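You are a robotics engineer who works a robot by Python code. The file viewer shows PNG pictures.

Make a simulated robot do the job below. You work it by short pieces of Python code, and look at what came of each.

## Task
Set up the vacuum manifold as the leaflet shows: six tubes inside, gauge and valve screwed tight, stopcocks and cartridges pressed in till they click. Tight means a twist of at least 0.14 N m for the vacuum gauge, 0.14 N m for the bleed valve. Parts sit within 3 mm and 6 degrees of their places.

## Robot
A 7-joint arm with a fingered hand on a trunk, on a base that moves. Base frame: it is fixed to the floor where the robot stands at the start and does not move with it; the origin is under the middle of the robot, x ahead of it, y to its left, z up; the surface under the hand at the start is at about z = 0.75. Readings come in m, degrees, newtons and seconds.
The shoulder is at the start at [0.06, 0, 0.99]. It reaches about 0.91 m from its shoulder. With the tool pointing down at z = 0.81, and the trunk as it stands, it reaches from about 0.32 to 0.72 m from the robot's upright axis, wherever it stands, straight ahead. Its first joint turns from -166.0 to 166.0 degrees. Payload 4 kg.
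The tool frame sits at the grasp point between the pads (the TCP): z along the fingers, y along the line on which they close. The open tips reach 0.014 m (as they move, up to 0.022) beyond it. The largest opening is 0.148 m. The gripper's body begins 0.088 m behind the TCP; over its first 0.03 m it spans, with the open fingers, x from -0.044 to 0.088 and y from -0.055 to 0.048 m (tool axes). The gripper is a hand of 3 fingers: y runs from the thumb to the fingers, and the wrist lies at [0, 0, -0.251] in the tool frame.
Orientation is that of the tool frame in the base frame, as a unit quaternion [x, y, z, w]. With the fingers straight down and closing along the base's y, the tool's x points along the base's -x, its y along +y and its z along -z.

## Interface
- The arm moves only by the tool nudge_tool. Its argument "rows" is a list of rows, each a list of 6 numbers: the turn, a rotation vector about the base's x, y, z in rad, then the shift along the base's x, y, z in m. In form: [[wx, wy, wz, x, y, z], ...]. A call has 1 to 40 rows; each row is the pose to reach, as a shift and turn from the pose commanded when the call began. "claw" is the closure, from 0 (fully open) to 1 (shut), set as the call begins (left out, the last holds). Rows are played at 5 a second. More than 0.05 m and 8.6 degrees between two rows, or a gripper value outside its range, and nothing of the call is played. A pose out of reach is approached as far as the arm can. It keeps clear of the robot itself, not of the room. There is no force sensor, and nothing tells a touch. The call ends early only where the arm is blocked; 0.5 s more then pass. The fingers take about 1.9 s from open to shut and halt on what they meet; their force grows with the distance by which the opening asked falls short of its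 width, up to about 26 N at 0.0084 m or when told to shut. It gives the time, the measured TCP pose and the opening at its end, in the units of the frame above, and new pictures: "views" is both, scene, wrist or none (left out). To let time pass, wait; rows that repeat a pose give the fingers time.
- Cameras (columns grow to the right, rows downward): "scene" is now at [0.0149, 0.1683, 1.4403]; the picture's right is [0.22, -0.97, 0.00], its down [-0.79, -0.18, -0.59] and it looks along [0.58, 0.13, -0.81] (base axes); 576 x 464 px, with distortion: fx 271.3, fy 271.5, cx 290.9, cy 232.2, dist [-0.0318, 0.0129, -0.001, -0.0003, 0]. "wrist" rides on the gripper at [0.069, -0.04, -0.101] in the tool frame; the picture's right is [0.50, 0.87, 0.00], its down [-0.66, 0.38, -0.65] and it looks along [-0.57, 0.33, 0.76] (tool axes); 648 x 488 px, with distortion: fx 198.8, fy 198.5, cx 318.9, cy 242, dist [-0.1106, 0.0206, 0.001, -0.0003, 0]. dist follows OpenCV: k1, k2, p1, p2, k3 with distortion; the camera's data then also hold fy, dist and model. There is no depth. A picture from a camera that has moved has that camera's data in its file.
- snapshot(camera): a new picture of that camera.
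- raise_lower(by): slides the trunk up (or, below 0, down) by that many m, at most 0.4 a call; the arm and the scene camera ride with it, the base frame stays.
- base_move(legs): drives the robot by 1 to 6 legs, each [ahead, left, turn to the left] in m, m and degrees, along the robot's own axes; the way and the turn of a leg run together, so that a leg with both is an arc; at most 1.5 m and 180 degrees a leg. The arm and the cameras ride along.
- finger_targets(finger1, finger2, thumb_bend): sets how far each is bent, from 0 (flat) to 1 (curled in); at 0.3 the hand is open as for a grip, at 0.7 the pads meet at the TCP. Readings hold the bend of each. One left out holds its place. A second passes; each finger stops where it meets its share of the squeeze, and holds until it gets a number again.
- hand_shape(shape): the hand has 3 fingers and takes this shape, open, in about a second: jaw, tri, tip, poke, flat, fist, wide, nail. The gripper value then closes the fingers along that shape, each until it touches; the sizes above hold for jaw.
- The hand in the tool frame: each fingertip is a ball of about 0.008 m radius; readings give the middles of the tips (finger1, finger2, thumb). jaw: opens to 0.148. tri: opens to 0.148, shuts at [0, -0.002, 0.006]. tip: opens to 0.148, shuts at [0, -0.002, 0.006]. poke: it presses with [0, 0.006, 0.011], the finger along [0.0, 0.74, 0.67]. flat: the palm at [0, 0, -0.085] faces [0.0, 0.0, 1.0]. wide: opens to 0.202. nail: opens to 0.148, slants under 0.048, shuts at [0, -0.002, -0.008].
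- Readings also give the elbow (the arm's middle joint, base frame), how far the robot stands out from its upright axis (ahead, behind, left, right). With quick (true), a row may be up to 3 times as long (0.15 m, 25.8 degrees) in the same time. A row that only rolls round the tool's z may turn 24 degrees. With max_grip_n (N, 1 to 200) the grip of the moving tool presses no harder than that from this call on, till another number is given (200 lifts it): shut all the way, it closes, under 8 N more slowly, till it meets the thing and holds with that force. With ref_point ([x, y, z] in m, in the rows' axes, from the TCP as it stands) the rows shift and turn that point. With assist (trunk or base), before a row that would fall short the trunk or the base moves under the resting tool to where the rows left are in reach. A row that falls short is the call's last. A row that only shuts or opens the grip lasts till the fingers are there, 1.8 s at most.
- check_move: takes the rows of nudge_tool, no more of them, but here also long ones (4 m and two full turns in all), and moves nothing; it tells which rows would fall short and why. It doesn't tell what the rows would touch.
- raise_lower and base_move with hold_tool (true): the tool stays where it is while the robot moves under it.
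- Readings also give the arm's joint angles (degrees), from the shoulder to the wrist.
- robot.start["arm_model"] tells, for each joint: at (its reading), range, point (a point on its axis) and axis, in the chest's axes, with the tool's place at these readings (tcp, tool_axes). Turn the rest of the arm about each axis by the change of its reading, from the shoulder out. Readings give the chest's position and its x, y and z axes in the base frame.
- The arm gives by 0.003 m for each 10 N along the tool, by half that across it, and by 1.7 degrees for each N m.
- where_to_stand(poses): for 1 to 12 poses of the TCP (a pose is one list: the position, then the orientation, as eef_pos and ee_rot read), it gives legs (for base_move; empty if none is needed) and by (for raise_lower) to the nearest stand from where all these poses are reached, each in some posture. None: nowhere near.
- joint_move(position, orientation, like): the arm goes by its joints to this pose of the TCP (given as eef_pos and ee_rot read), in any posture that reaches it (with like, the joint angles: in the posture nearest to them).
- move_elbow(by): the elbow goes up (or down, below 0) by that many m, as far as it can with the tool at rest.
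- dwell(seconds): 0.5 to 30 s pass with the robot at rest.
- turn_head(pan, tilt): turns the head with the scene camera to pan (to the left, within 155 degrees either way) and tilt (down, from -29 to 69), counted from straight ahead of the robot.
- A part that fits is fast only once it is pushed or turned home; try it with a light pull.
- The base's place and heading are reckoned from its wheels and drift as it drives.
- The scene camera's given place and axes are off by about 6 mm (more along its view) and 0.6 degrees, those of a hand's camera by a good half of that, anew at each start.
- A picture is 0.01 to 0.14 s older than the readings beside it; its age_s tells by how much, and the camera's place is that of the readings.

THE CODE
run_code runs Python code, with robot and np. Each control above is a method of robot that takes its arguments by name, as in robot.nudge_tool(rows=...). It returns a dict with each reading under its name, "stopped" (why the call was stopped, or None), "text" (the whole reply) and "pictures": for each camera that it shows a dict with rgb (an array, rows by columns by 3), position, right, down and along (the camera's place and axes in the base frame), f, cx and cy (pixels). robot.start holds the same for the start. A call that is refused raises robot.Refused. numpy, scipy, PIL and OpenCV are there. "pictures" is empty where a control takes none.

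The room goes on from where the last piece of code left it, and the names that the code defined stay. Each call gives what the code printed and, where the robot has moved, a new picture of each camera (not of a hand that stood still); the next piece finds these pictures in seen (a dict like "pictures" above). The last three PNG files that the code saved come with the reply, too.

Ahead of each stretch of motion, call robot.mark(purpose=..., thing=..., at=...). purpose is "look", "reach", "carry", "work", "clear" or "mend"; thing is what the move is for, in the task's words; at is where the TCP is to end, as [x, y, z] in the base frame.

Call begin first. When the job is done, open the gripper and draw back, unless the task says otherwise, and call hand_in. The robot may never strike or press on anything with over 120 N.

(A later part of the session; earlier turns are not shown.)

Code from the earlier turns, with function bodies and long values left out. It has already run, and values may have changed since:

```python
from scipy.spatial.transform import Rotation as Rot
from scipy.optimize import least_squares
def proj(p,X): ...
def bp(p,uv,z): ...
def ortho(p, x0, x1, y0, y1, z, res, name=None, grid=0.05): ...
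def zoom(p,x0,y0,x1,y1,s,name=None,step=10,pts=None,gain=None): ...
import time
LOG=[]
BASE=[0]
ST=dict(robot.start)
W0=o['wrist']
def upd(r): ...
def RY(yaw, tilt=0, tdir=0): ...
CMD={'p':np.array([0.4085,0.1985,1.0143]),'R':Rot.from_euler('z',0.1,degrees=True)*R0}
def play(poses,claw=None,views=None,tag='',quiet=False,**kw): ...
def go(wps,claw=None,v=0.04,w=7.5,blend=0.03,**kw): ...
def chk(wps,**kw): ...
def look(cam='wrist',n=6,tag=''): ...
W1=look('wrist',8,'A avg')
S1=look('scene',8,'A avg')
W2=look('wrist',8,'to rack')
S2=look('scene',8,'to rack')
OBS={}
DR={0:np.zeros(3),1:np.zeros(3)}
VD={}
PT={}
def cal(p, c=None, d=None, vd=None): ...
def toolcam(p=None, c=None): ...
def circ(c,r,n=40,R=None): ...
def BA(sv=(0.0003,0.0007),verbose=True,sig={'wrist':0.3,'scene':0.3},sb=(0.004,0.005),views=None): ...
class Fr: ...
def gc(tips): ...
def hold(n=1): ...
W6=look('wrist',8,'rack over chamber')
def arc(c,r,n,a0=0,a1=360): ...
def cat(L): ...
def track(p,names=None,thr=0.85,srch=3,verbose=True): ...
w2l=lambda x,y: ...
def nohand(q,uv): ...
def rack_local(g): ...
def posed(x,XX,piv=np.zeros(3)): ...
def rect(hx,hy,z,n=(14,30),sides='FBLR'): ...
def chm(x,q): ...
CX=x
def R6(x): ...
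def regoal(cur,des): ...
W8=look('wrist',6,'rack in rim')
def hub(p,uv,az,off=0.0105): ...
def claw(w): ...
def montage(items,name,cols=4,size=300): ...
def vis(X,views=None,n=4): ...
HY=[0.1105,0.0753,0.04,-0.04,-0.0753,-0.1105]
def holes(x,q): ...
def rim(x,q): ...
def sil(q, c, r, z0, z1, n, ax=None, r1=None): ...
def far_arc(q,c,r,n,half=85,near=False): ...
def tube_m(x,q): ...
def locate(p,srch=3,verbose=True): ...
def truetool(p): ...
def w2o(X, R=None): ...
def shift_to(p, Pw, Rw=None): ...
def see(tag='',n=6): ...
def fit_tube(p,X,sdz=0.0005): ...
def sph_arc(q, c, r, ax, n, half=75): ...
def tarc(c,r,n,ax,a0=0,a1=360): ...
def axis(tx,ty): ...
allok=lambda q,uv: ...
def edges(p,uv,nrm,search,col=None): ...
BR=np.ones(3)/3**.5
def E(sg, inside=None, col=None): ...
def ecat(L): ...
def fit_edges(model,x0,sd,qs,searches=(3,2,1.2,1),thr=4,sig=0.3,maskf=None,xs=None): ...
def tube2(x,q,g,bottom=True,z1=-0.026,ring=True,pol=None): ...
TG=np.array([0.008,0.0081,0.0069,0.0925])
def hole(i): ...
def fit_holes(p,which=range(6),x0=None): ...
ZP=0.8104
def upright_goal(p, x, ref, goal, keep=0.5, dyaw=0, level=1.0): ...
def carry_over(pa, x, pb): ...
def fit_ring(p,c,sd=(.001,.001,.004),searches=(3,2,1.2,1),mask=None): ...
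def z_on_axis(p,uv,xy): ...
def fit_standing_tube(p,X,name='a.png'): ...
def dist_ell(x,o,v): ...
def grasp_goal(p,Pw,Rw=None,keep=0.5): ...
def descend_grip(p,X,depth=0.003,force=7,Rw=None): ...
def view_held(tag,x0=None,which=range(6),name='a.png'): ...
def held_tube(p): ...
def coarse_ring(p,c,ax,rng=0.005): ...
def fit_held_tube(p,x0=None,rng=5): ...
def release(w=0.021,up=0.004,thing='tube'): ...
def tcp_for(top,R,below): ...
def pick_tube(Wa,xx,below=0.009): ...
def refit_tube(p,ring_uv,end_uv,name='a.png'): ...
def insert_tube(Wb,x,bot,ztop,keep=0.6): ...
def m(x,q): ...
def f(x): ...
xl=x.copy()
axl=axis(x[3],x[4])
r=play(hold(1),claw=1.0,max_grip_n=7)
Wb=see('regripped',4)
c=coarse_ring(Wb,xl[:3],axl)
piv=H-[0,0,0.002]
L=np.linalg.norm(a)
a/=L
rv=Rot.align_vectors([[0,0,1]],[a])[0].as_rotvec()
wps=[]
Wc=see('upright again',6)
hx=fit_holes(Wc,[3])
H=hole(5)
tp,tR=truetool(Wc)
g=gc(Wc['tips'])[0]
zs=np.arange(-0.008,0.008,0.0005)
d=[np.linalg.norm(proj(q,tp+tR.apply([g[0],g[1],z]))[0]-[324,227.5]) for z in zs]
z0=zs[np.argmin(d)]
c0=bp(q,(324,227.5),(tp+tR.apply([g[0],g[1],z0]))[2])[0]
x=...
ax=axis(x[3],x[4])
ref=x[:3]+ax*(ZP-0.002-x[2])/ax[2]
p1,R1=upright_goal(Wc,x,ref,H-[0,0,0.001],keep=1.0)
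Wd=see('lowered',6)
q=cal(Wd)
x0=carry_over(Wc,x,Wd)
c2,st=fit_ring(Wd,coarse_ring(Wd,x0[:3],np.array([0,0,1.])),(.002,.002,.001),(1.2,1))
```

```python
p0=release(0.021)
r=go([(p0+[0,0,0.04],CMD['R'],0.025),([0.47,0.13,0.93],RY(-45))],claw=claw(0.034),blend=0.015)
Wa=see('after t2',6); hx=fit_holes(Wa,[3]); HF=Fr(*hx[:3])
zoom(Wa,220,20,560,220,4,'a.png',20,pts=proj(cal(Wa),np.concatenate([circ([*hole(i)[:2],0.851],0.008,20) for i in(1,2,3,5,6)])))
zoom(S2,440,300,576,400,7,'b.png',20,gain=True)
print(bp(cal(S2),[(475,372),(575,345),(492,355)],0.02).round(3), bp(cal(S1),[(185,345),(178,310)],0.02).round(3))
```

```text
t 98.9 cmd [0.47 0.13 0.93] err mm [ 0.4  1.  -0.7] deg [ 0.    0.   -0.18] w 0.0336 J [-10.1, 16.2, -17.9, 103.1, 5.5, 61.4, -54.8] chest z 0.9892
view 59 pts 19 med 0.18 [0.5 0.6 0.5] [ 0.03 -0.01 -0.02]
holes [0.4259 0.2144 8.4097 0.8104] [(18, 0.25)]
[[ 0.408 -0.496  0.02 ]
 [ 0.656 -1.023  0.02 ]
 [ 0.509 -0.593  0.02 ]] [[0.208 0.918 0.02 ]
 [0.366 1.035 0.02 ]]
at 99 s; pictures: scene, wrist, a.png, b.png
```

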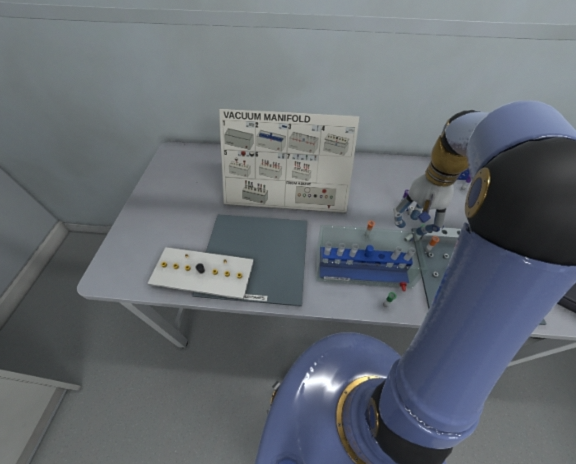

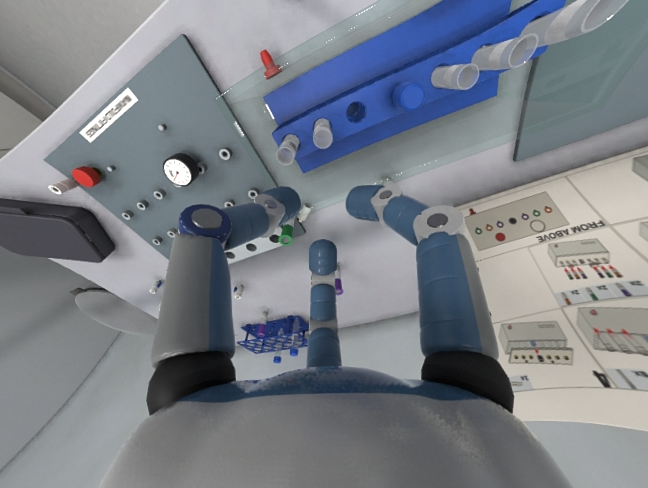

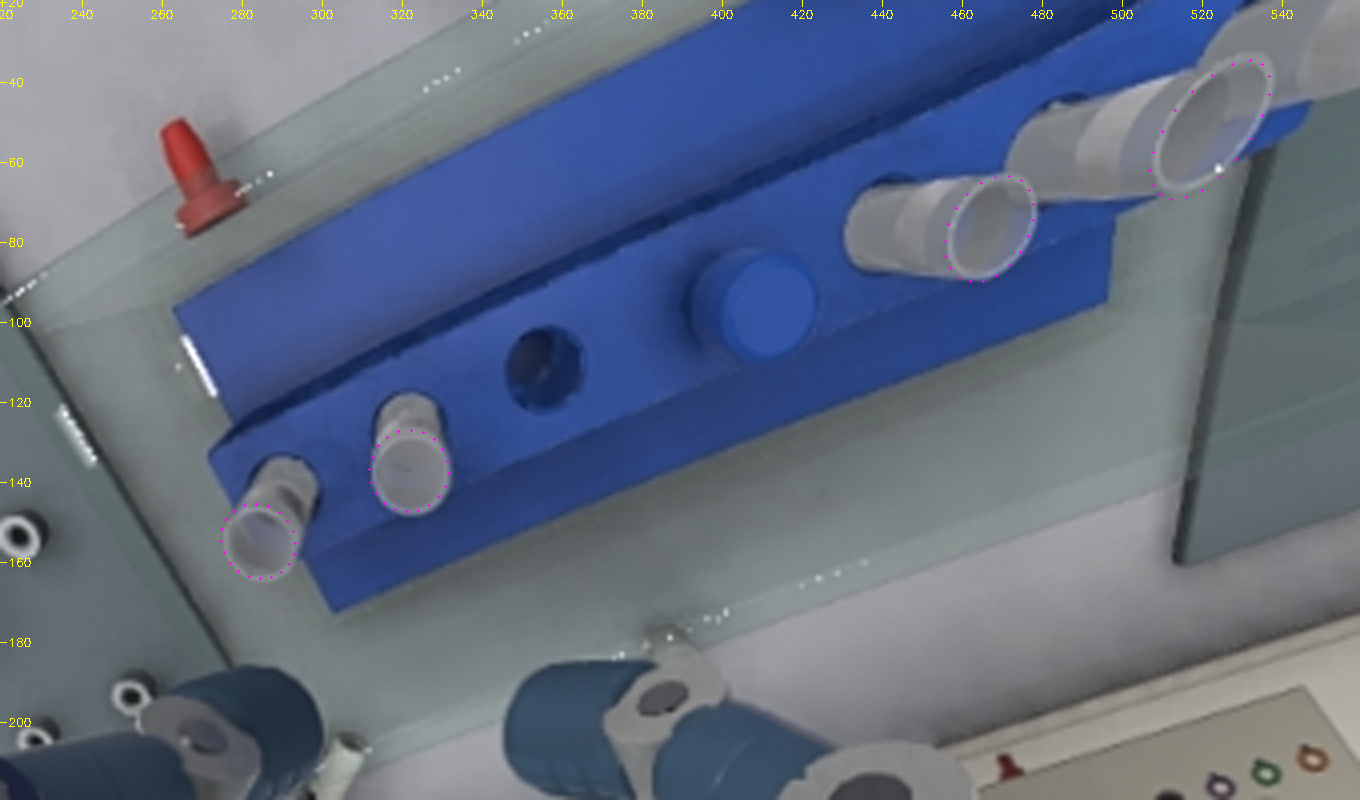

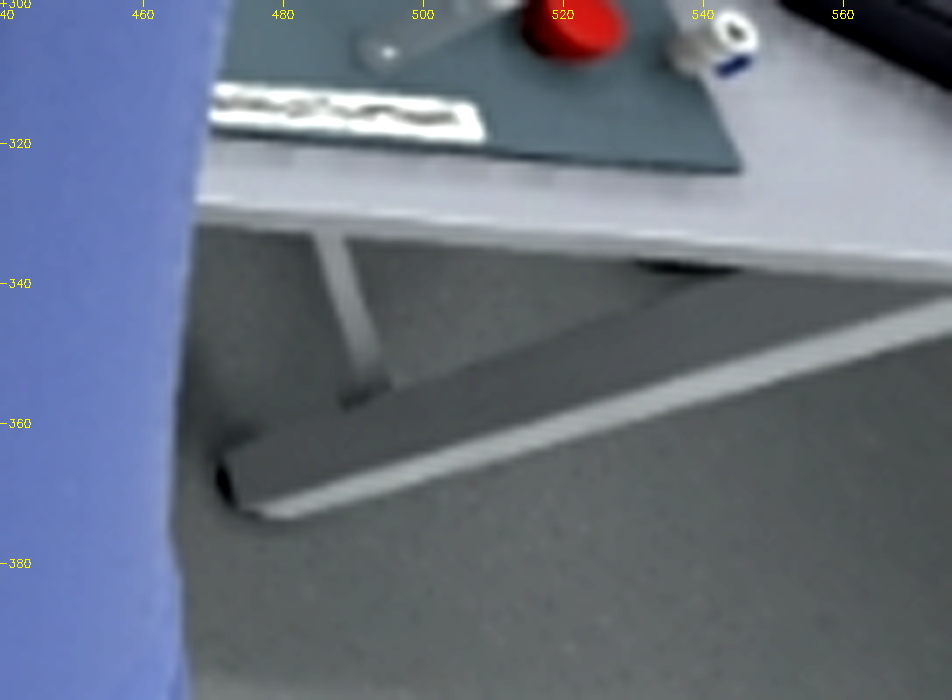

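```python
def chestT():
    A=np.array(ST['chest axes']); return np.array(ST['chest position']),np.arctan2(A[1,0]-A[0,1],2*A[0,0])
def drive(legs):
    c0,a0=chestT(); e0=np.array(ST['eef_pos']); R0_=Rot.from_quat(ST['ee_rot'])
    r=robot.base_move(legs=legs); upd(r); c1,a1=chestT()
    dy=(Rot.from_quat(r['ee_rot'])*R0_.inv()).as_rotvec()[2]
    print('stopped',r['stopped'],'chest',c1,'dyaw axes %.2f ee %.2f'%(np.degrees(a1-a0),np.degrees(dy)),r['robot x, y, heading'])
    da=a1-a0
    if da*dy<0 and abs(dy)>0.003: da=-da
    Z=Rot.from_rotvec([0,0,da]); CMD['p']=Z.apply(CMD['p']-c0)+c1; CMD['R']=Z*CMD['R']
    print('cmd vs eef',((np.array(r['eef_pos'])-CMD['p'])*1000).round(1),np.degrees((Rot.from_quat(r['ee_rot'])*CMD['R'].inv()).as_rotvec()).round(2))
    b=max(DR)+1; DR[b]=DR[BASE[0]].copy(); BASE[0]=b; return r
def rebase(ps):
    b=BASE[0]
    for sr in (6,3):
        ob=[]
        for p in ps:
            VD[p['id']]=np.zeros(6)
            for n in OBS: OBS[n].pop(p['id'],None)
            ob.append((p,track(p,srch=sr if p['cam']=='wrist' else sr*0.6,verbose=False)))
        def f(d):
            e=np.concatenate([(proj(cal(p,d=d),np.array([PT[n] for n in g]))-np.array([OBS[n][p['id']] for n in g])).ravel() for p,g in ob if g])/0.4
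            return np.r_[np.sign(e)*np.sqrt(2*np.log1p(e*e/2)),d/[.01,.01,.01]]
        DR[b]=least_squares(f,DR[b]+1e-5,x_scale=1e-3).x; print([len(g) for p,g in ob],(DR[b][:2]*1000).round(1),np.degrees(DR[b][2]).round(2))
    for p in ps: locate(p)
X=np.array([0.7963,-0.2813,0.836]); robot.mark(purpose='reach',thing='tube',at=[X[0],X[1],0.832])
r=drive([[0.048,-0.29,0]])
Wa=look('wrist',8,'B'); Sa=look('scene',10,'B'); rebase([Wa,Sa])
for t in(10,13,16,19):
    R=RY(-55,t,-13); G=w2o(tcp_for(X,R,0.009)); print(t,chk([(G+[-0.1,0.02,0.08],R),(G+[-0.015,0,0.06],R),(G+[0,0,0.03],R),(G,R),(G+[0,0,0.03],R),(G+[-0.04,0.01,0.10],R)])[:100])
```

```text
stopped None chest [ 0.0314 -0.1226  0.9891] dyaw axes 0.09 ee -0.21 [0.0321, -0.1244, -0.3]
cmd vs eef [ 2.4  0.5 -0.3] [-0.09 -0.21 -0.3 ]
[12, 51] [-1.5 -3. ] 0.16
[12, 51] [-1.5 -3. ] 0.16
view 60 pts 12 med 0.38 [-0.1 -0.4 -0.8] [-0.02 -0.01 -0.01]
view 61 pts 51 med 0.11 [0.1 0.1 0.2] [0.03 0.   0.01]
10 would fall short: row 9, 10, 11 (row 9: the arm is stretched; short by 0.037 m and 0.0 degrees; anot
13 would fall short: row 9, 10 (row 9: the arm is stretched; short by 0.011 m and 0.0 degrees; another 
16 every row is in reach
fingertips at the last pose, as now bent (base frame): [[0.756, -0.246, 0.924]
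19 every row is in reach
fingertips at the last pose, as now bent (base frame): [[0.756, -0.246, 0.924]
at 101 s; pictures: scene, wrist
```

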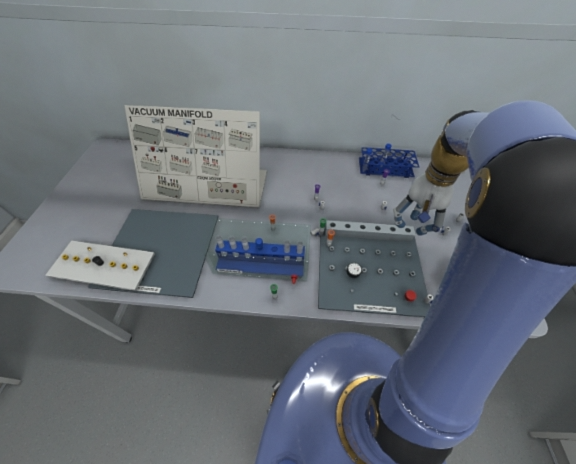

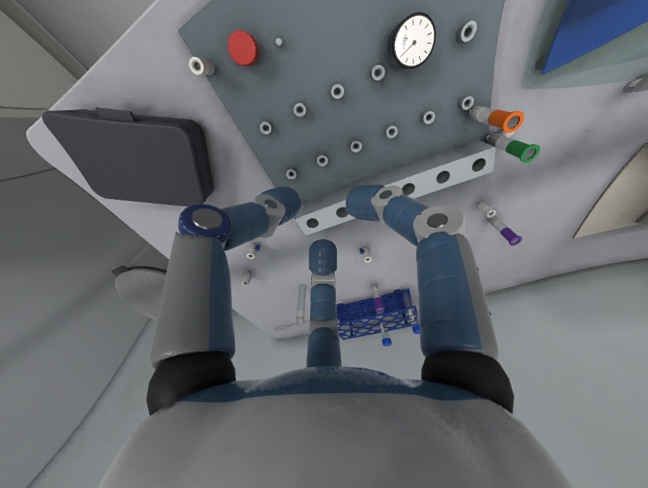

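```python
def chestT():
    A=np.array(ST['chest axes']); return np.array(ST['chest position']),np.arctan2(A[0,1]-A[1,0],2*A[0,0])
c1,_=chestT(); Z=Rot.from_euler('z',-0.18,degrees=True); CMD['p']=Z.apply(CMD['p']-c1)+c1; CMD['R']=Z*CMD['R']
t0=time.time(); bad=BA(sv=(0.0007,0.001),verbose=False); print(time.time()-t0)
for nm,i,e in bad: OBS[nm].pop(i,None)
print('blue rack',bp(cal(Sa),[(360,172),(414,178)],0.75).round(3))
x,sd,st=fit_edges(tube_m,[*X[:2],0.836,0.008],[.004,.004,.001,.0004],[cal(p) for p in (W6,W8,LOG[40],Wa)],searches=(2.5,2,1.2,1),thr=3,maskf=nohand); print(x.round(4),st); X=x[:3]
R=RY(-55,15,-13); G=w2o(tcp_for(X,R,0.0105))
print(chk([(G+[-0.025,0.005,0.06],R),(G+[0,0,0.03],R),(G,R),(G+[0,0,0.02],R),(G+[-0.05,0.01,0.10],R)])[:100])
```

```text
cost 565.7 dof 2208 wrist ([-1.52, 3.85, 3.97], [-0.279, -0.262, 0.127]) sd ([0.23, 0.99, 1.03], [0.033, 0.038, 0.037]) scene ([0.79, -5.68, -13.86], [-0.094, 0.256, -0.56])
drift {0: ([-0.7, -0.8], 0.01), 2: ([-1.6, -2.0], 0.12)}
bad []
2.3228023052215576
blue rack [[ 0.887 -0.041  0.75 ]
 [ 0.903 -0.245  0.75 ]]
[ 0.7961 -0.2812  0.8341  0.0079] [(38, 0.03), (38, 0.12), (0, None), (23, 0.14)]
every row is in reach
fingertips at the last pose, as now bent (base frame): [[0.747, -0.245, 0.921]
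at 101 s; pictures: scene, wrist
```

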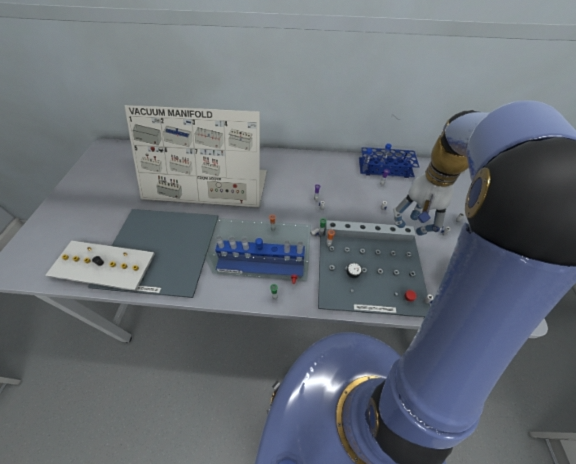

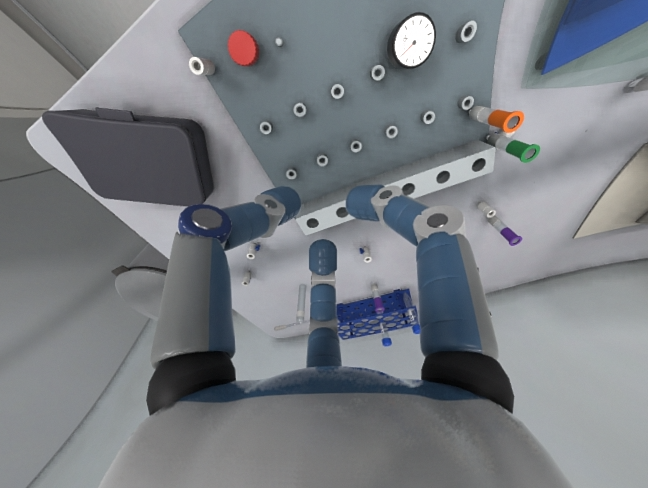

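```python
print(toolcam()['position'],[(n,PT[n].round(4).tolist()) for n in ['footBR','footBL','footFL','matFR','matBR','ringA1','ringB6','lab2','gauge','leafBR','lidFR','lidBL']])
qs=[cal(W1),cal(W2),cal(W6),cal(W0)]
x,sd,st=fit_edges(chm,CX+[0,0,0,0,0,0.0047,0.0047,0],[.001,.001,.3,.001,.001,.002,.002,.001],qs,searches=(1.5,1.2,1),thr=1.5,maskf=nohand); print('chamber',x.round(4),st); CX=x; CH=Fr(*x[:3])
def hm(x,q):
    F=Fr(*x[:3]); return ecat([E(tuple(F.w(X) for X in arc([0,HY[i],x[3]],0.0094,20)),F.w([0,HY[i],x[3]]),-BR) for i in range(6)])
x,sd,st=fit_edges(hm,[0.4237,0.2123,8.36,0.815],[.002,.002,.2,.003],[cal(LOG[17]),cal(LOG[22])],searches=(2,1.2,1),maskf=nohand); print('holes early',x.round(4),st); ZP=x[3]
hx=fit_holes(LOG[59],[3]); HF=Fr(*hx[:3])
for i,c in((19,[0.592,0.1338]),(40,[0.642,-0.135]),(45,[0.741,0.1466]),(34,[0.3739,-0.1406])):
    x,sd,st=fit_edges(lambda x,q:tube2(np.r_[x,0,0],q,TG),[*c,0.8407+(0.0075 if i==34 else 0)],[.002,.002,.002],[cal(LOG[i]),cal(LOG[i+1 if i!=45 else 47])],searches=(2,1.2,1),thr=2); print(x.round(4),st)
x,sd,st=fit_edges(tube_m,[0.7963,-0.2813,0.841,0.008],[.004,.004,.001,.0004],[cal(p) for p in (W6,W8,Wa)],searches=(2.5,2,1.2,1),thr=3,maskf=nohand); print(x.round(4),st); X=x[:3]
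```

```text
[ 0.06376982 -0.03856552 -0.10070698] [('footBR', [0.4832, 0.1073, 0.7538]), ('footBL', [0.4497, 0.334, 0.7535]), ('footFL', [0.3649, 0.3221, 0.7515]), ('matFR', [0.266, 0.363, 0.7571]), ('matBR', [0.5508, 0.4053, 0.7561]), ('ringA1', [0.4382, 0.0094, 0.7687]), ('ringB6', [0.5353, -0.2084, 0.7693]), ('lab2', [0.3411, -0.0764, 0.7594]), ('gauge', [0.4352, -0.0518, 0.7917]), ('leafBR', [0.6178, 0.2835, 0.758]), ('lidFR', [0.2439, 0.514, 0.7776]), ('lidBL', [0.3388, 0.7944, 0.7759])]
chamber [4.2510e-01 2.1460e-01 8.4466e+00 6.0600e-02 1.3450e-01 8.6250e-01
 7.5350e-01 7.6000e-03] [(156, 0.28), (72, 0.17), (43, 0.25), (55, 0.32)]
holes early [0.4228 0.2128 8.3693 0.8153] [(103, 0.35), (113, 0.23)]
holes [0.425  0.215  8.4071 0.8155] [(16, 0.19)]
[0.5903 0.1335 0.8419] [(90, 0.21), (83, 0.27)]
[ 0.6406 -0.1338  0.841 ] [(87, 0.18), (86, 0.22)]
[0.7404 0.1469 0.8398] [(83, 0.13), (88, 0.15)]
[ 0.3734 -0.1396  0.8479] [(87, 0.24), (90, 0.13)]
[ 0.7963 -0.2814  0.8415  0.0078] [(37, 0.12), (38, 0.12), (24, 0.23)]
at 101 s; pictures: none, as the robot has not moved
```

```python
X[2]=0.841; R=RY(-55,15,-13); G=w2o(tcp_for(X,R,0.013))
r=go([(G+[-0.12,0.04,0.09],RY(-52,10,-13)),(G+[-0.025,0.005,0.06],R),(G+[0,0,0.033],R,0.02)],blend=0.02)
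Wa=see('over t6',8); xx=fit_standing_tube(Wa,X)
```

```text
t 103.9 cmd [ 0.7957 -0.2807  0.8661] err mm [-2.7  4.3 -0.7] deg [-0.01 -0.07  0.11] w 0.0336 J [10.4, 72.6, -13.9, 14.8, 13.6, 77.9, -49.3] chest z 0.9883
view 62 no points
ring [ 0.796  -0.2805  0.8409] [(39, 0.12)] tube [ 0.7952 -0.2803  0.8418] [(82, 0.13)] in tool [ 1.2 -4.  23.3] err [-1.9  3.5 -0.9]
at 104 s; pictures: scene, wrist, a.png
```

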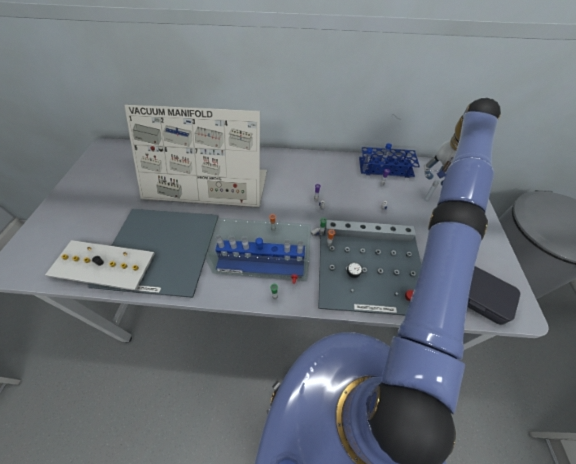

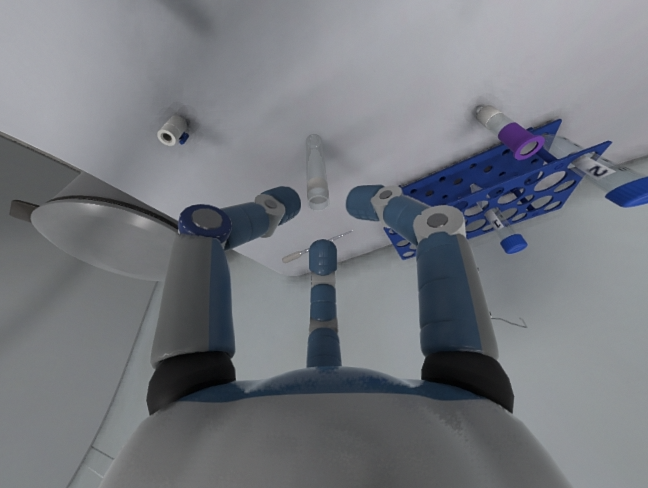

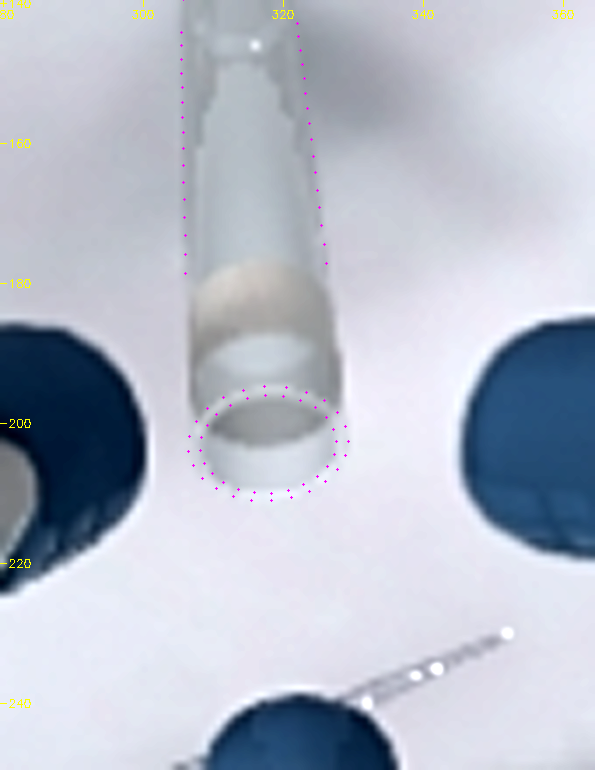

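```python
CMD['p']=CMD['p']+[0,0.0025,0]; Wa['cmd']=(CMD['p'].copy(),CMD['R'])
Wb=pick_tube(Wa,xx,0.013)
if Wb is not None:
    H=hole(4); robot.mark(purpose='carry',thing='tube',at=[H[0],H[1],0.855])
    p0=CMD['p'].copy(); R2=RY(-36,7,6); Ho=w2o(H)
    wps=[(p0+[0,0,0.02],CMD['R'],0.02),(p0+[-0.05,0.01,0.10],CMD['R']),([0.62,-0.13,0.965],RY(-48,10,-6)),([Ho[0]+0.02,Ho[1]-0.04,0.972],R2),([Ho[0],Ho[1],0.968],R2),([Ho[0],Ho[1],0.955],R2,0.02)]
    print(chk(wps)[:80])
    r=go(wps,blend=0.02,max_grip_n=11); print(r['fingertips'])
    Wa,x,bot=view_held('t6 over hole'); hx=fit_holes(Wa,[3])
```

```text
t 105.8 cmd [ 0.795  -0.2799  0.8342] err mm [ 0.4 -0.2  0.7] deg [-0.01 -0.07  0.11] w 0.0336 J [9.7, 72.6, -15.4, 20.7, 15.3, 72.4, -50.5] chest z 0.9876
view 63 no points
ring [ 0.7952 -0.2803  0.8411] [(42, 0.13)] tube [ 0.7949 -0.2803  0.8413] [(85, 0.13)] in tool [-0.9  1.1 -6.8] err [ 0.9 -0.4  0.3]
axis at tips [ 1.6 -1.2  5.8]
t 107.1 cmd [ 0.795  -0.2799  0.8342] err mm [ 0.5 -0.1  0.5] deg [-0.01 -0.07  0.11] w 0.013 J [9.7, 72.6, -15.4, 20.7, 15.3, 72.4, -50.5] chest z 0.9876
[[0.0108, 0.007, 0.0065], [-0.0112, 0.0067, 0.0045], [0.0001, -0.014, 0.0069]] (array([-9.74073105e-05, -6.73463894e-04]), np.float64(0.013327998132750707))
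every row is in reach
fingertips at the last pose, as now bent (base frame): [[0
t 111.5 cmd [0.4325 0.1766 0.955 ] err mm [ 3.5 -0.6  0.7] deg [-0.05 -0.25 -0.18] w 0.0 J [-43.3, 14.6, 0.6, 100.0, -5.4, 59.9, -7.7] chest z 0.9876
[[0.0057, 0.003, 0.0074], [-0.0054, 0.003, 0.0066], [-0.0002, -0.0065, 0.006]]
view 64 pts 21 med 0.15 [ 1.4  0.4 -0. ] [ 0.04 -0.01 -0.09]
held [0.4353 0.1723 0.962  9.2509 0.7431] [(20, 0.17)] [(38, 0.22)] top in tool [-3.9 -1.3 -6.9] bottom in tool [ 16.  -18.6  81.8]
err [ 2.9  0.3 -0.1] bottom off [-10.4  -4.3  55.4]
holes [0.4249 0.2148 8.4064 0.8151] [(20, 0.25)]
at 112 s; pictures: scene, wrist, b.png, a.png
```

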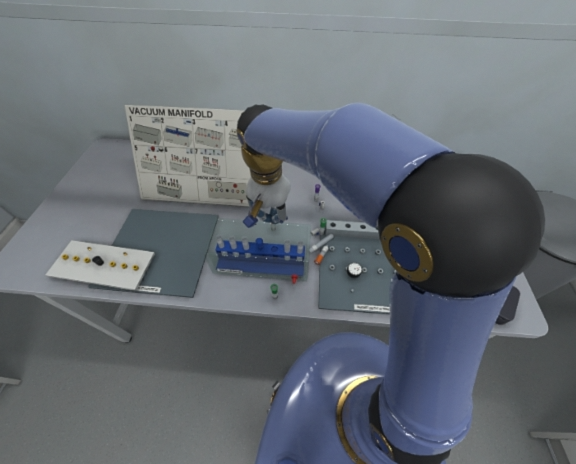

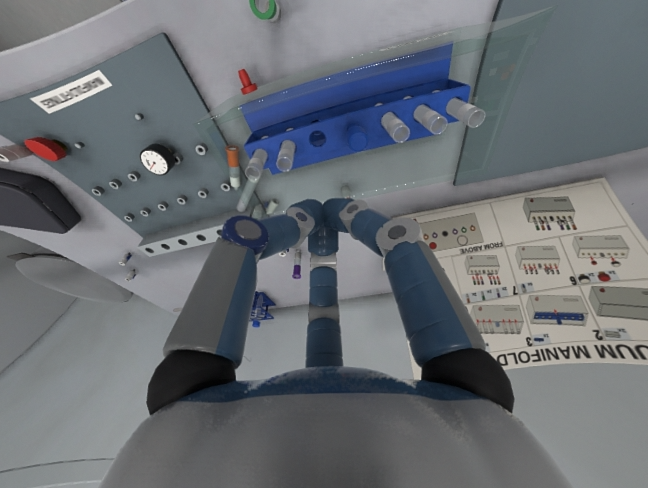

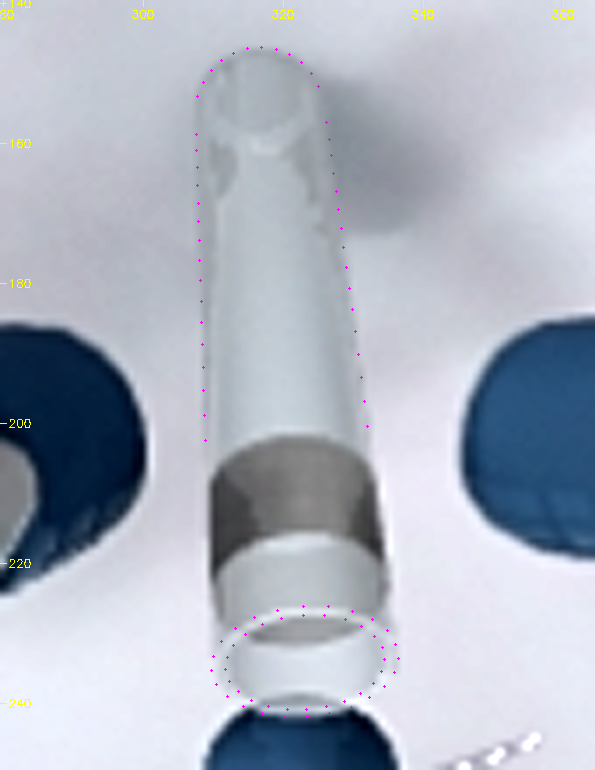

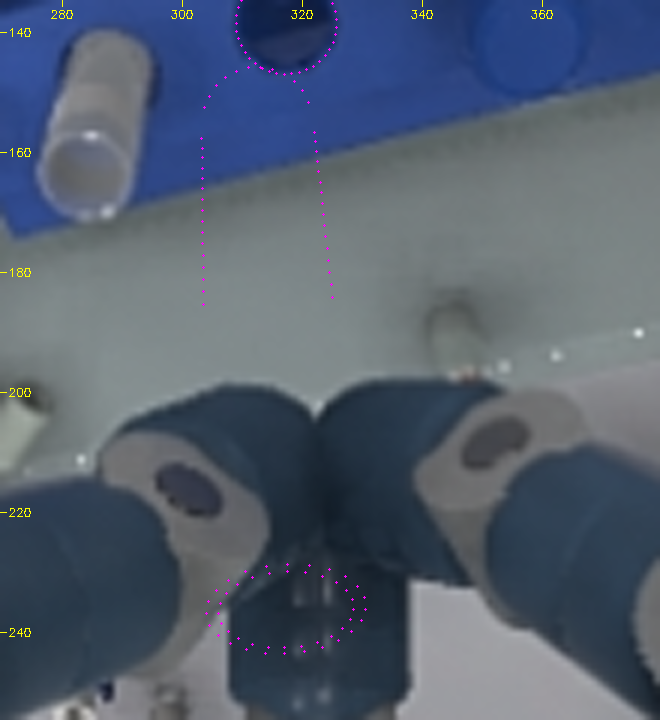

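```python
Wa=see('after drop',10); Sa=look('scene',14); locate(Sa)
zoom(Wa,185,125,305,245,9,'a.png',10,gain=True); zoom(Sa,290,175,400,285,9,'b.png',10)
ortho(cal(Sa),0.42,0.72,-0.12,0.18,0.765,0.0003,'c.png',0.05);
```

```text
view 65 pts 21 med 0.15 [ 1.4  0.4 -0. ] [ 0.04 -0.01 -0.09]
view 66 pts 47 med 0.11 [-0.1  0.   0.3] [0.01 0.   0.03]
at 112 s; pictures: a.png, b.png, c.png
```

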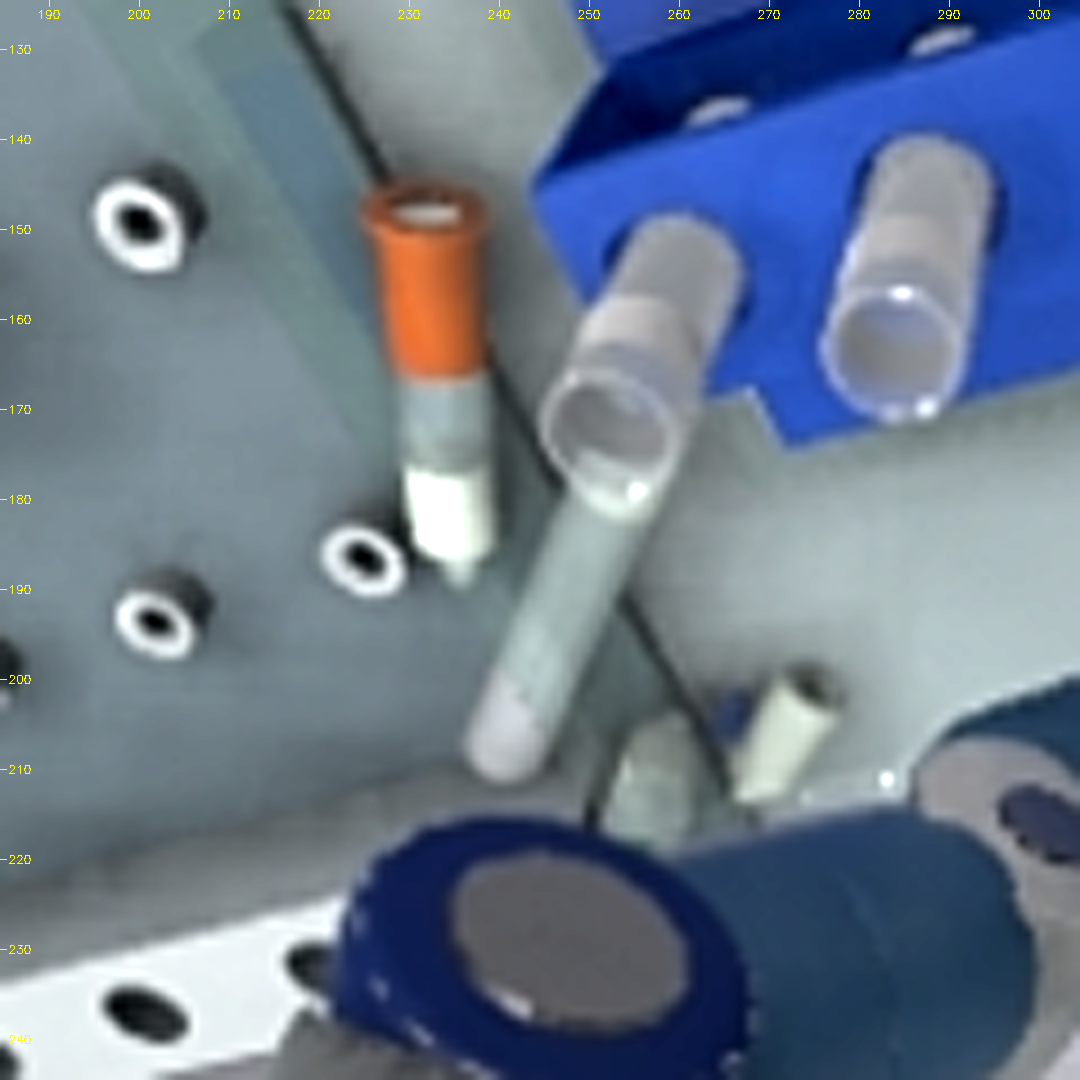

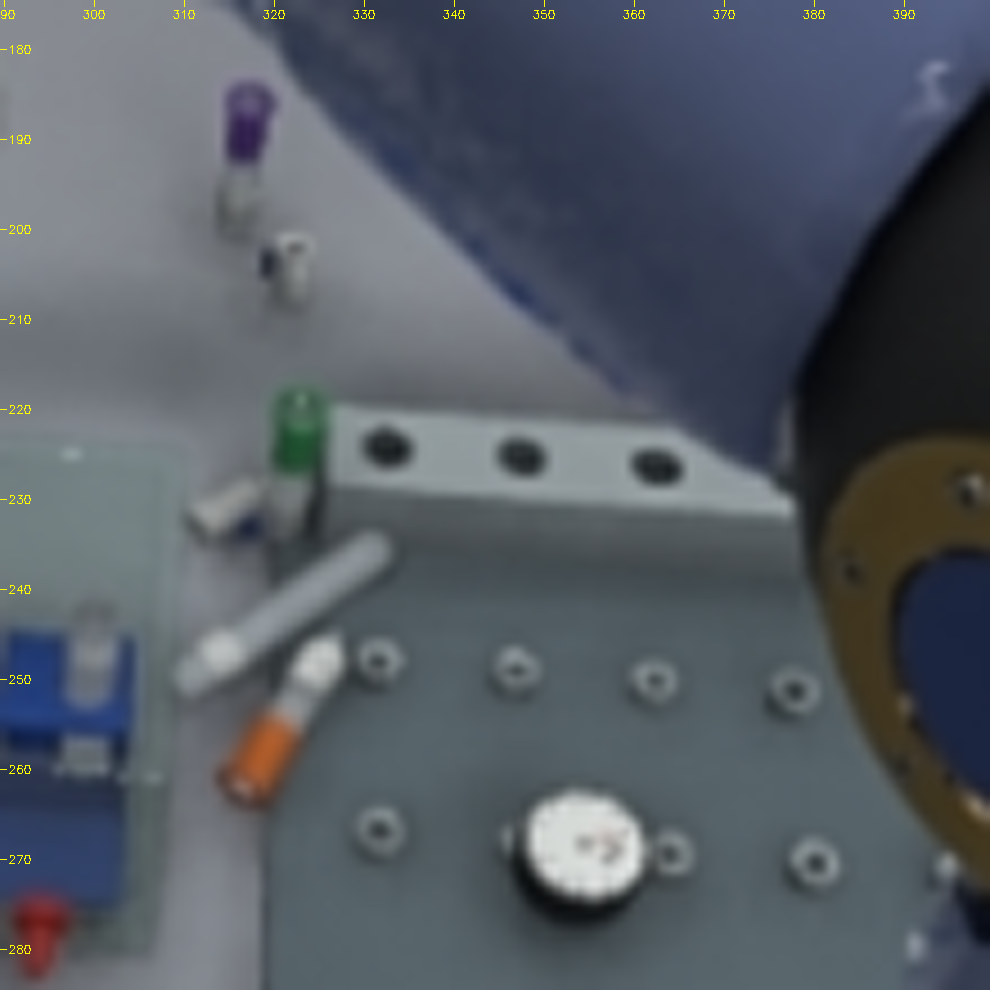

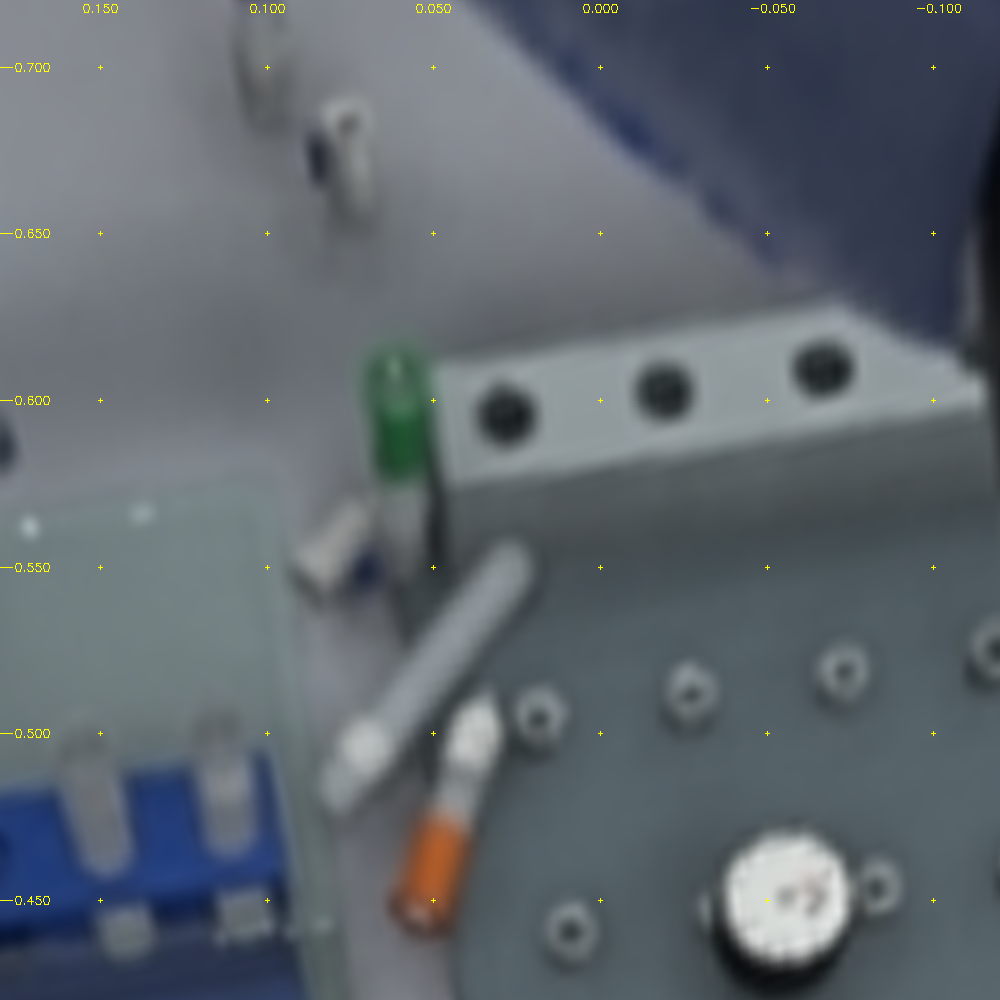

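```python
CP={'o1':[0.5365,0.211],'p1':[0.697,0.100],'g2':[0.553,0.061],'g1':[0.316,0.147],'p2':[0.83,-0.12]}
it=[]
for k,ids in (('o1',(16,27,33,6)),('p1',(45,47,27,33)),('g2',(19,40,16,38)),('g1',(55,57,34,12))):
    for i in ids: it.append((LOG[i],[*CP[k],0.79],0.042,np.array([[*CP[k],z] for z in np.arange(0.75,0.831,0.01)])))
montage(it,'a.png',4,330)
zoom(LOG[40],35,20,175,125,9,'b.png',10,gain=True)
zoom(LOG[20],215,30,325,130,10,'c.png',10,gain=True);
```

```text
at 112 s; pictures: a.png, b.png, c.png
```

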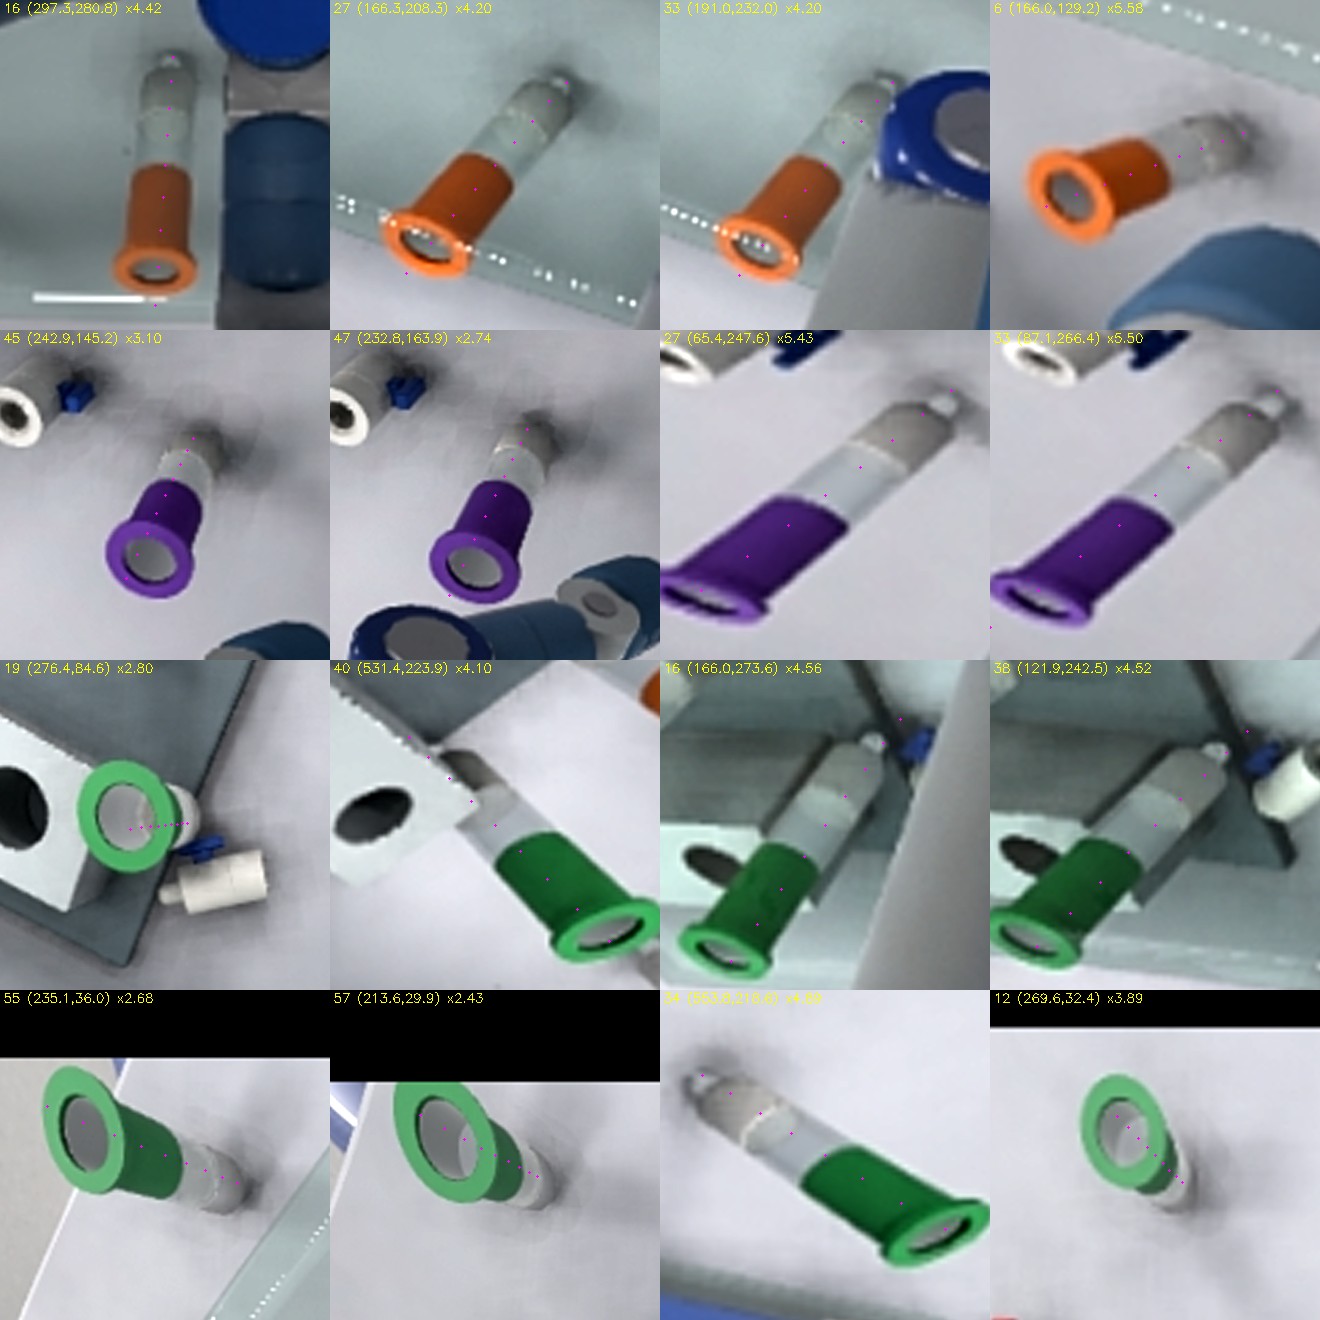

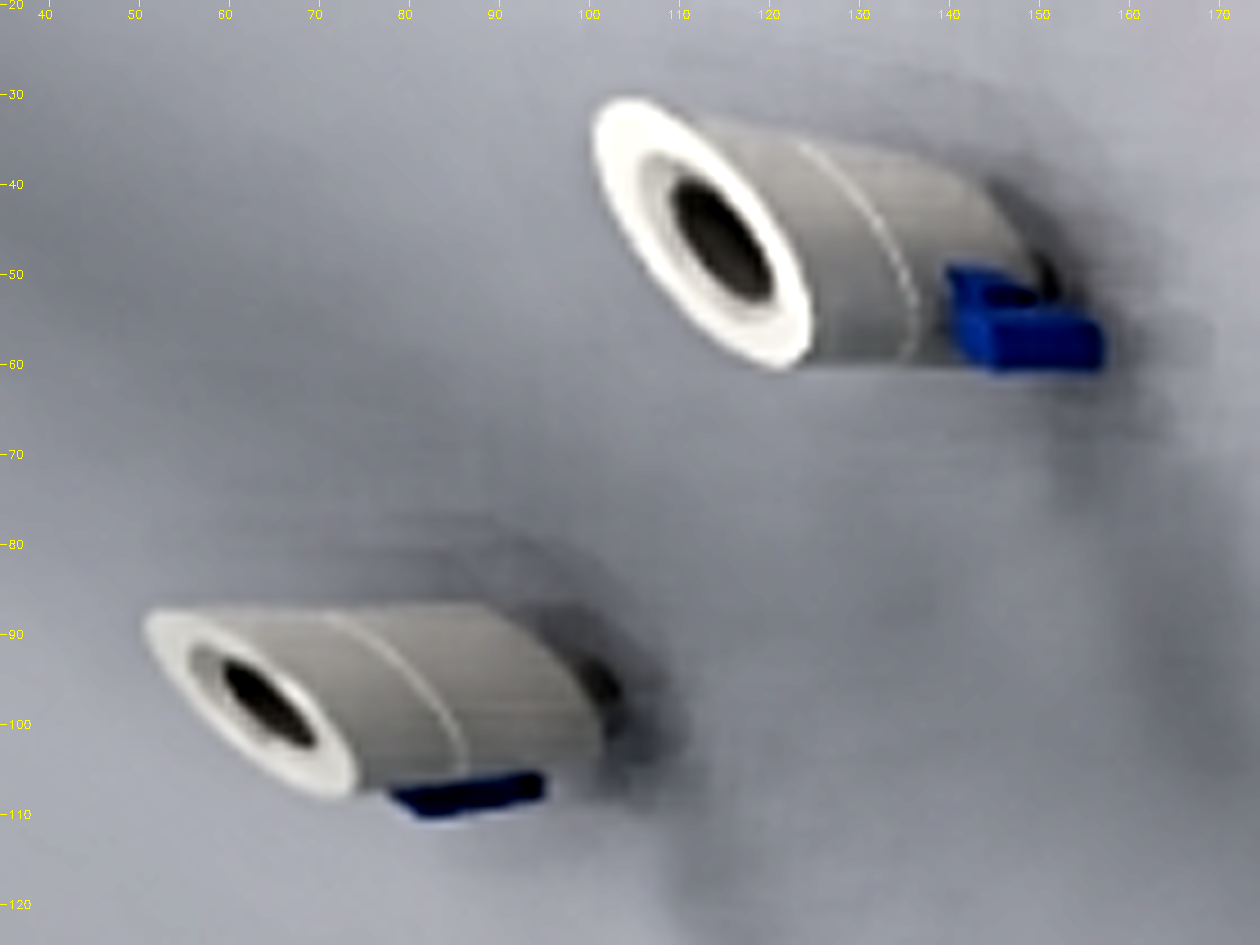

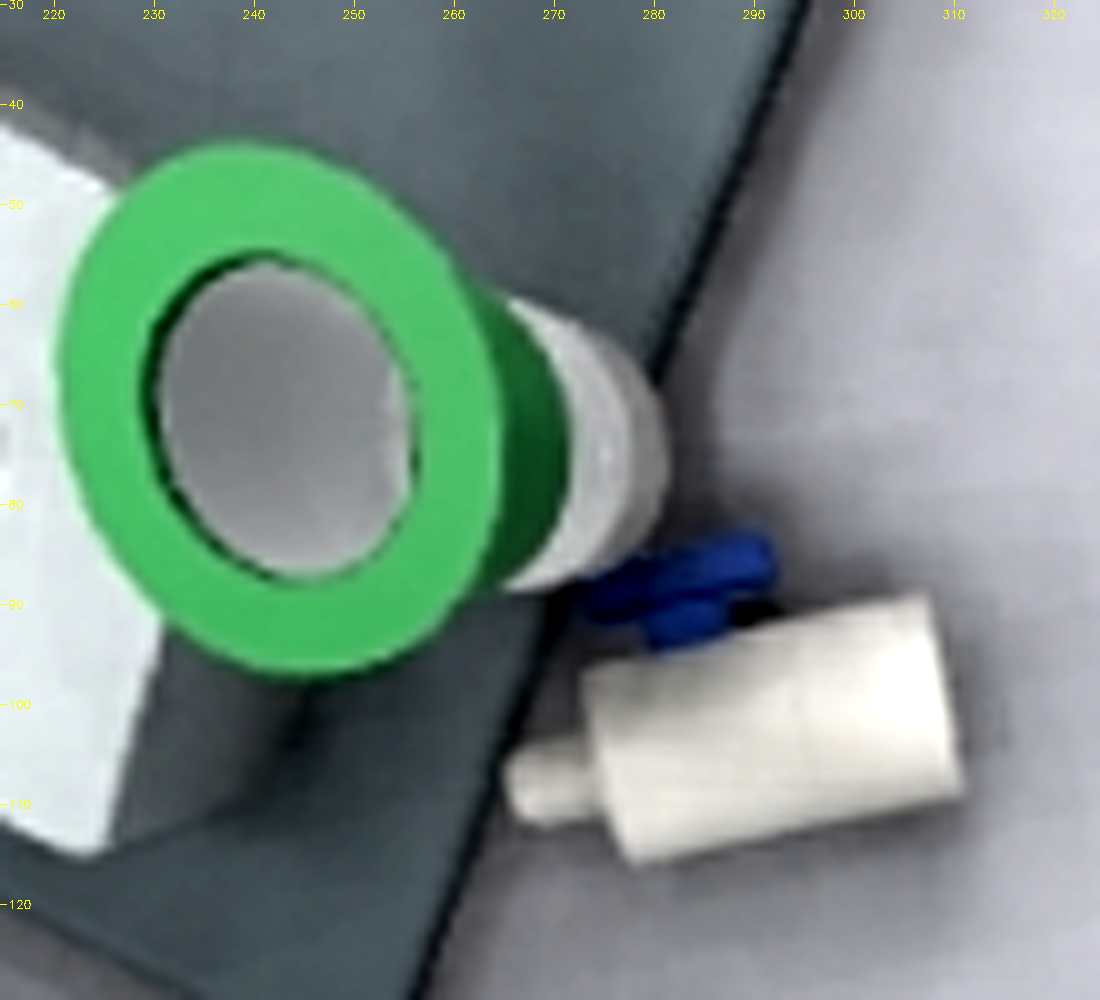

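```python
COLV={'o':np.array([1,-0.3,-1.]),'p':np.array([-0.4,-1,-0.1]),'g':np.array([-1,0.2,-0.8])}
def facing(q,c,r,ax,n,half=75,near=True):
    # arc of a circle (axis ax) on the side toward (or away from) the camera
    v=q['position']-c; v=v-ax*(v@ax); v/=np.linalg.norm(v); v=v if near else -v; w=np.cross(ax,v)
    t=np.radians(-half+2*half*(np.arange(n)+.5)/n); f=lambda t:c+r*(np.cos(t)[:,None]*v+np.sin(t)[:,None]*w)
    return f(t),f(t+0.01)
def cart_m(c,ax,q,g,col,parts='fibwt'):
    # c = middle of the flange's top
    rf,ri,rb,Lb,rw,Lw,rt,L=g; c=np.array(c); C=COLV[col]; Ls=[]
    if 'f' in parts: Ls.append(E(facing(q,c,rf,ax,14,100,False),c,C))
    if 'i' in parts: Ls.append(E(facing(q,c,ri,ax,10,80,True),c,-C))
    if 'b' in parts: Ls+=[E(s,c-ax*Lb*0.6,C) for s in sil(q,c,rb,-Lb+0.001,-0.012,6,ax)]
    if 'b' in parts or 'e' in parts: Ls.append(E(facing(q,c-ax*Lb,rb,ax,10,70),c-ax*Lb*0.6,C))
    if 'w' in parts: Ls+=[E(s) for s in sil(q,c,rw,-Lw+0.002,-Lb-0.008,8,ax)]+[E(facing(q,c-ax*Lw,rw,ax,10,70))]
    if 't' in parts: Ls+=[E(facing(q,c-ax*L,rt,ax,5,70))]
    return ecat(Ls)
UP=np.array([0,0,1.])
CV={'o1':(16,27,33,6),'p1':(45,47,27,33),'g2':(19,20,16,38,40),'g1':(55,57,34,12,14)}
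CP={'o1':[0.5362,0.211,0.821],'p1':[0.697,0.102,0.821],'g2':[0.5545,0.0585,0.828],'g1':[0.3145,0.147,0.821]}
g0=[0.009,0.0056,0.007,0.028,0.007,0.063,0.0025,0.07]
for k in CV:
    x,sd,st=fit_edges(lambda x,q:cart_m(x,UP,q,g0,k[0],'fi'),CP[k],[.003]*3,[cal(LOG[i]) for i in CV[k]],searches=(5,3,2,1.2),thr=6)
    x,sd,st=fit_edges(lambda x,q:cart_m(x[:3],UP,q,x[3:],k[0]),np.r_[x,g0],[.001]*3+[.0007,.0007,.0005,.003,.0005,.003,.0004,.002],[cal(LOG[i]) for i in CV[k]],searches=(3,2,1.2,1),thr=4)
    print(k,x.round(4),st); CP[k]=x
it=[(LOG[i],[*CP[k][:2],0.79],0.042,(lambda q,k=k:cart_m(CP[k][:3],UP,q,CP[k][3:],k[0])[0])) for k in CV for i in CV[k][:4]]
montage(it,'a.png',4,330)
```

```text
o1 [0.5371 0.2105 0.8214 0.0093 0.0056 0.0075 0.0261 0.0075 0.0606 0.0023
 0.0697] [(77, 0.12), (77, 0.13), (73, 0.25), (74, 0.12)]
p1 [0.6994 0.1007 0.8199 0.0092 0.0063 0.0076 0.0244 0.0074 0.0597 0.0023
 0.0708] [(64, 0.32), (63, 0.39), (72, 0.27), (73, 0.13)]
g2 [0.5523 0.059  0.8274 0.0098 0.0056 0.0076 0.0238 0.0075 0.0584 0.0014
 0.0686] [(60, 0.13), (63, 0.19), (71, 0.12), (69, 0.13), (63, 0.17)]
g1 [0.3176 0.1459 0.821  0.0094 0.0057 0.0075 0.026  0.0074 0.0609 0.0025
 0.0689] [(67, 0.2), (61, 0.21), (73, 0.12), (66, 0.27), (62, 0.35)]
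at 112 s; pictures: a.png
```

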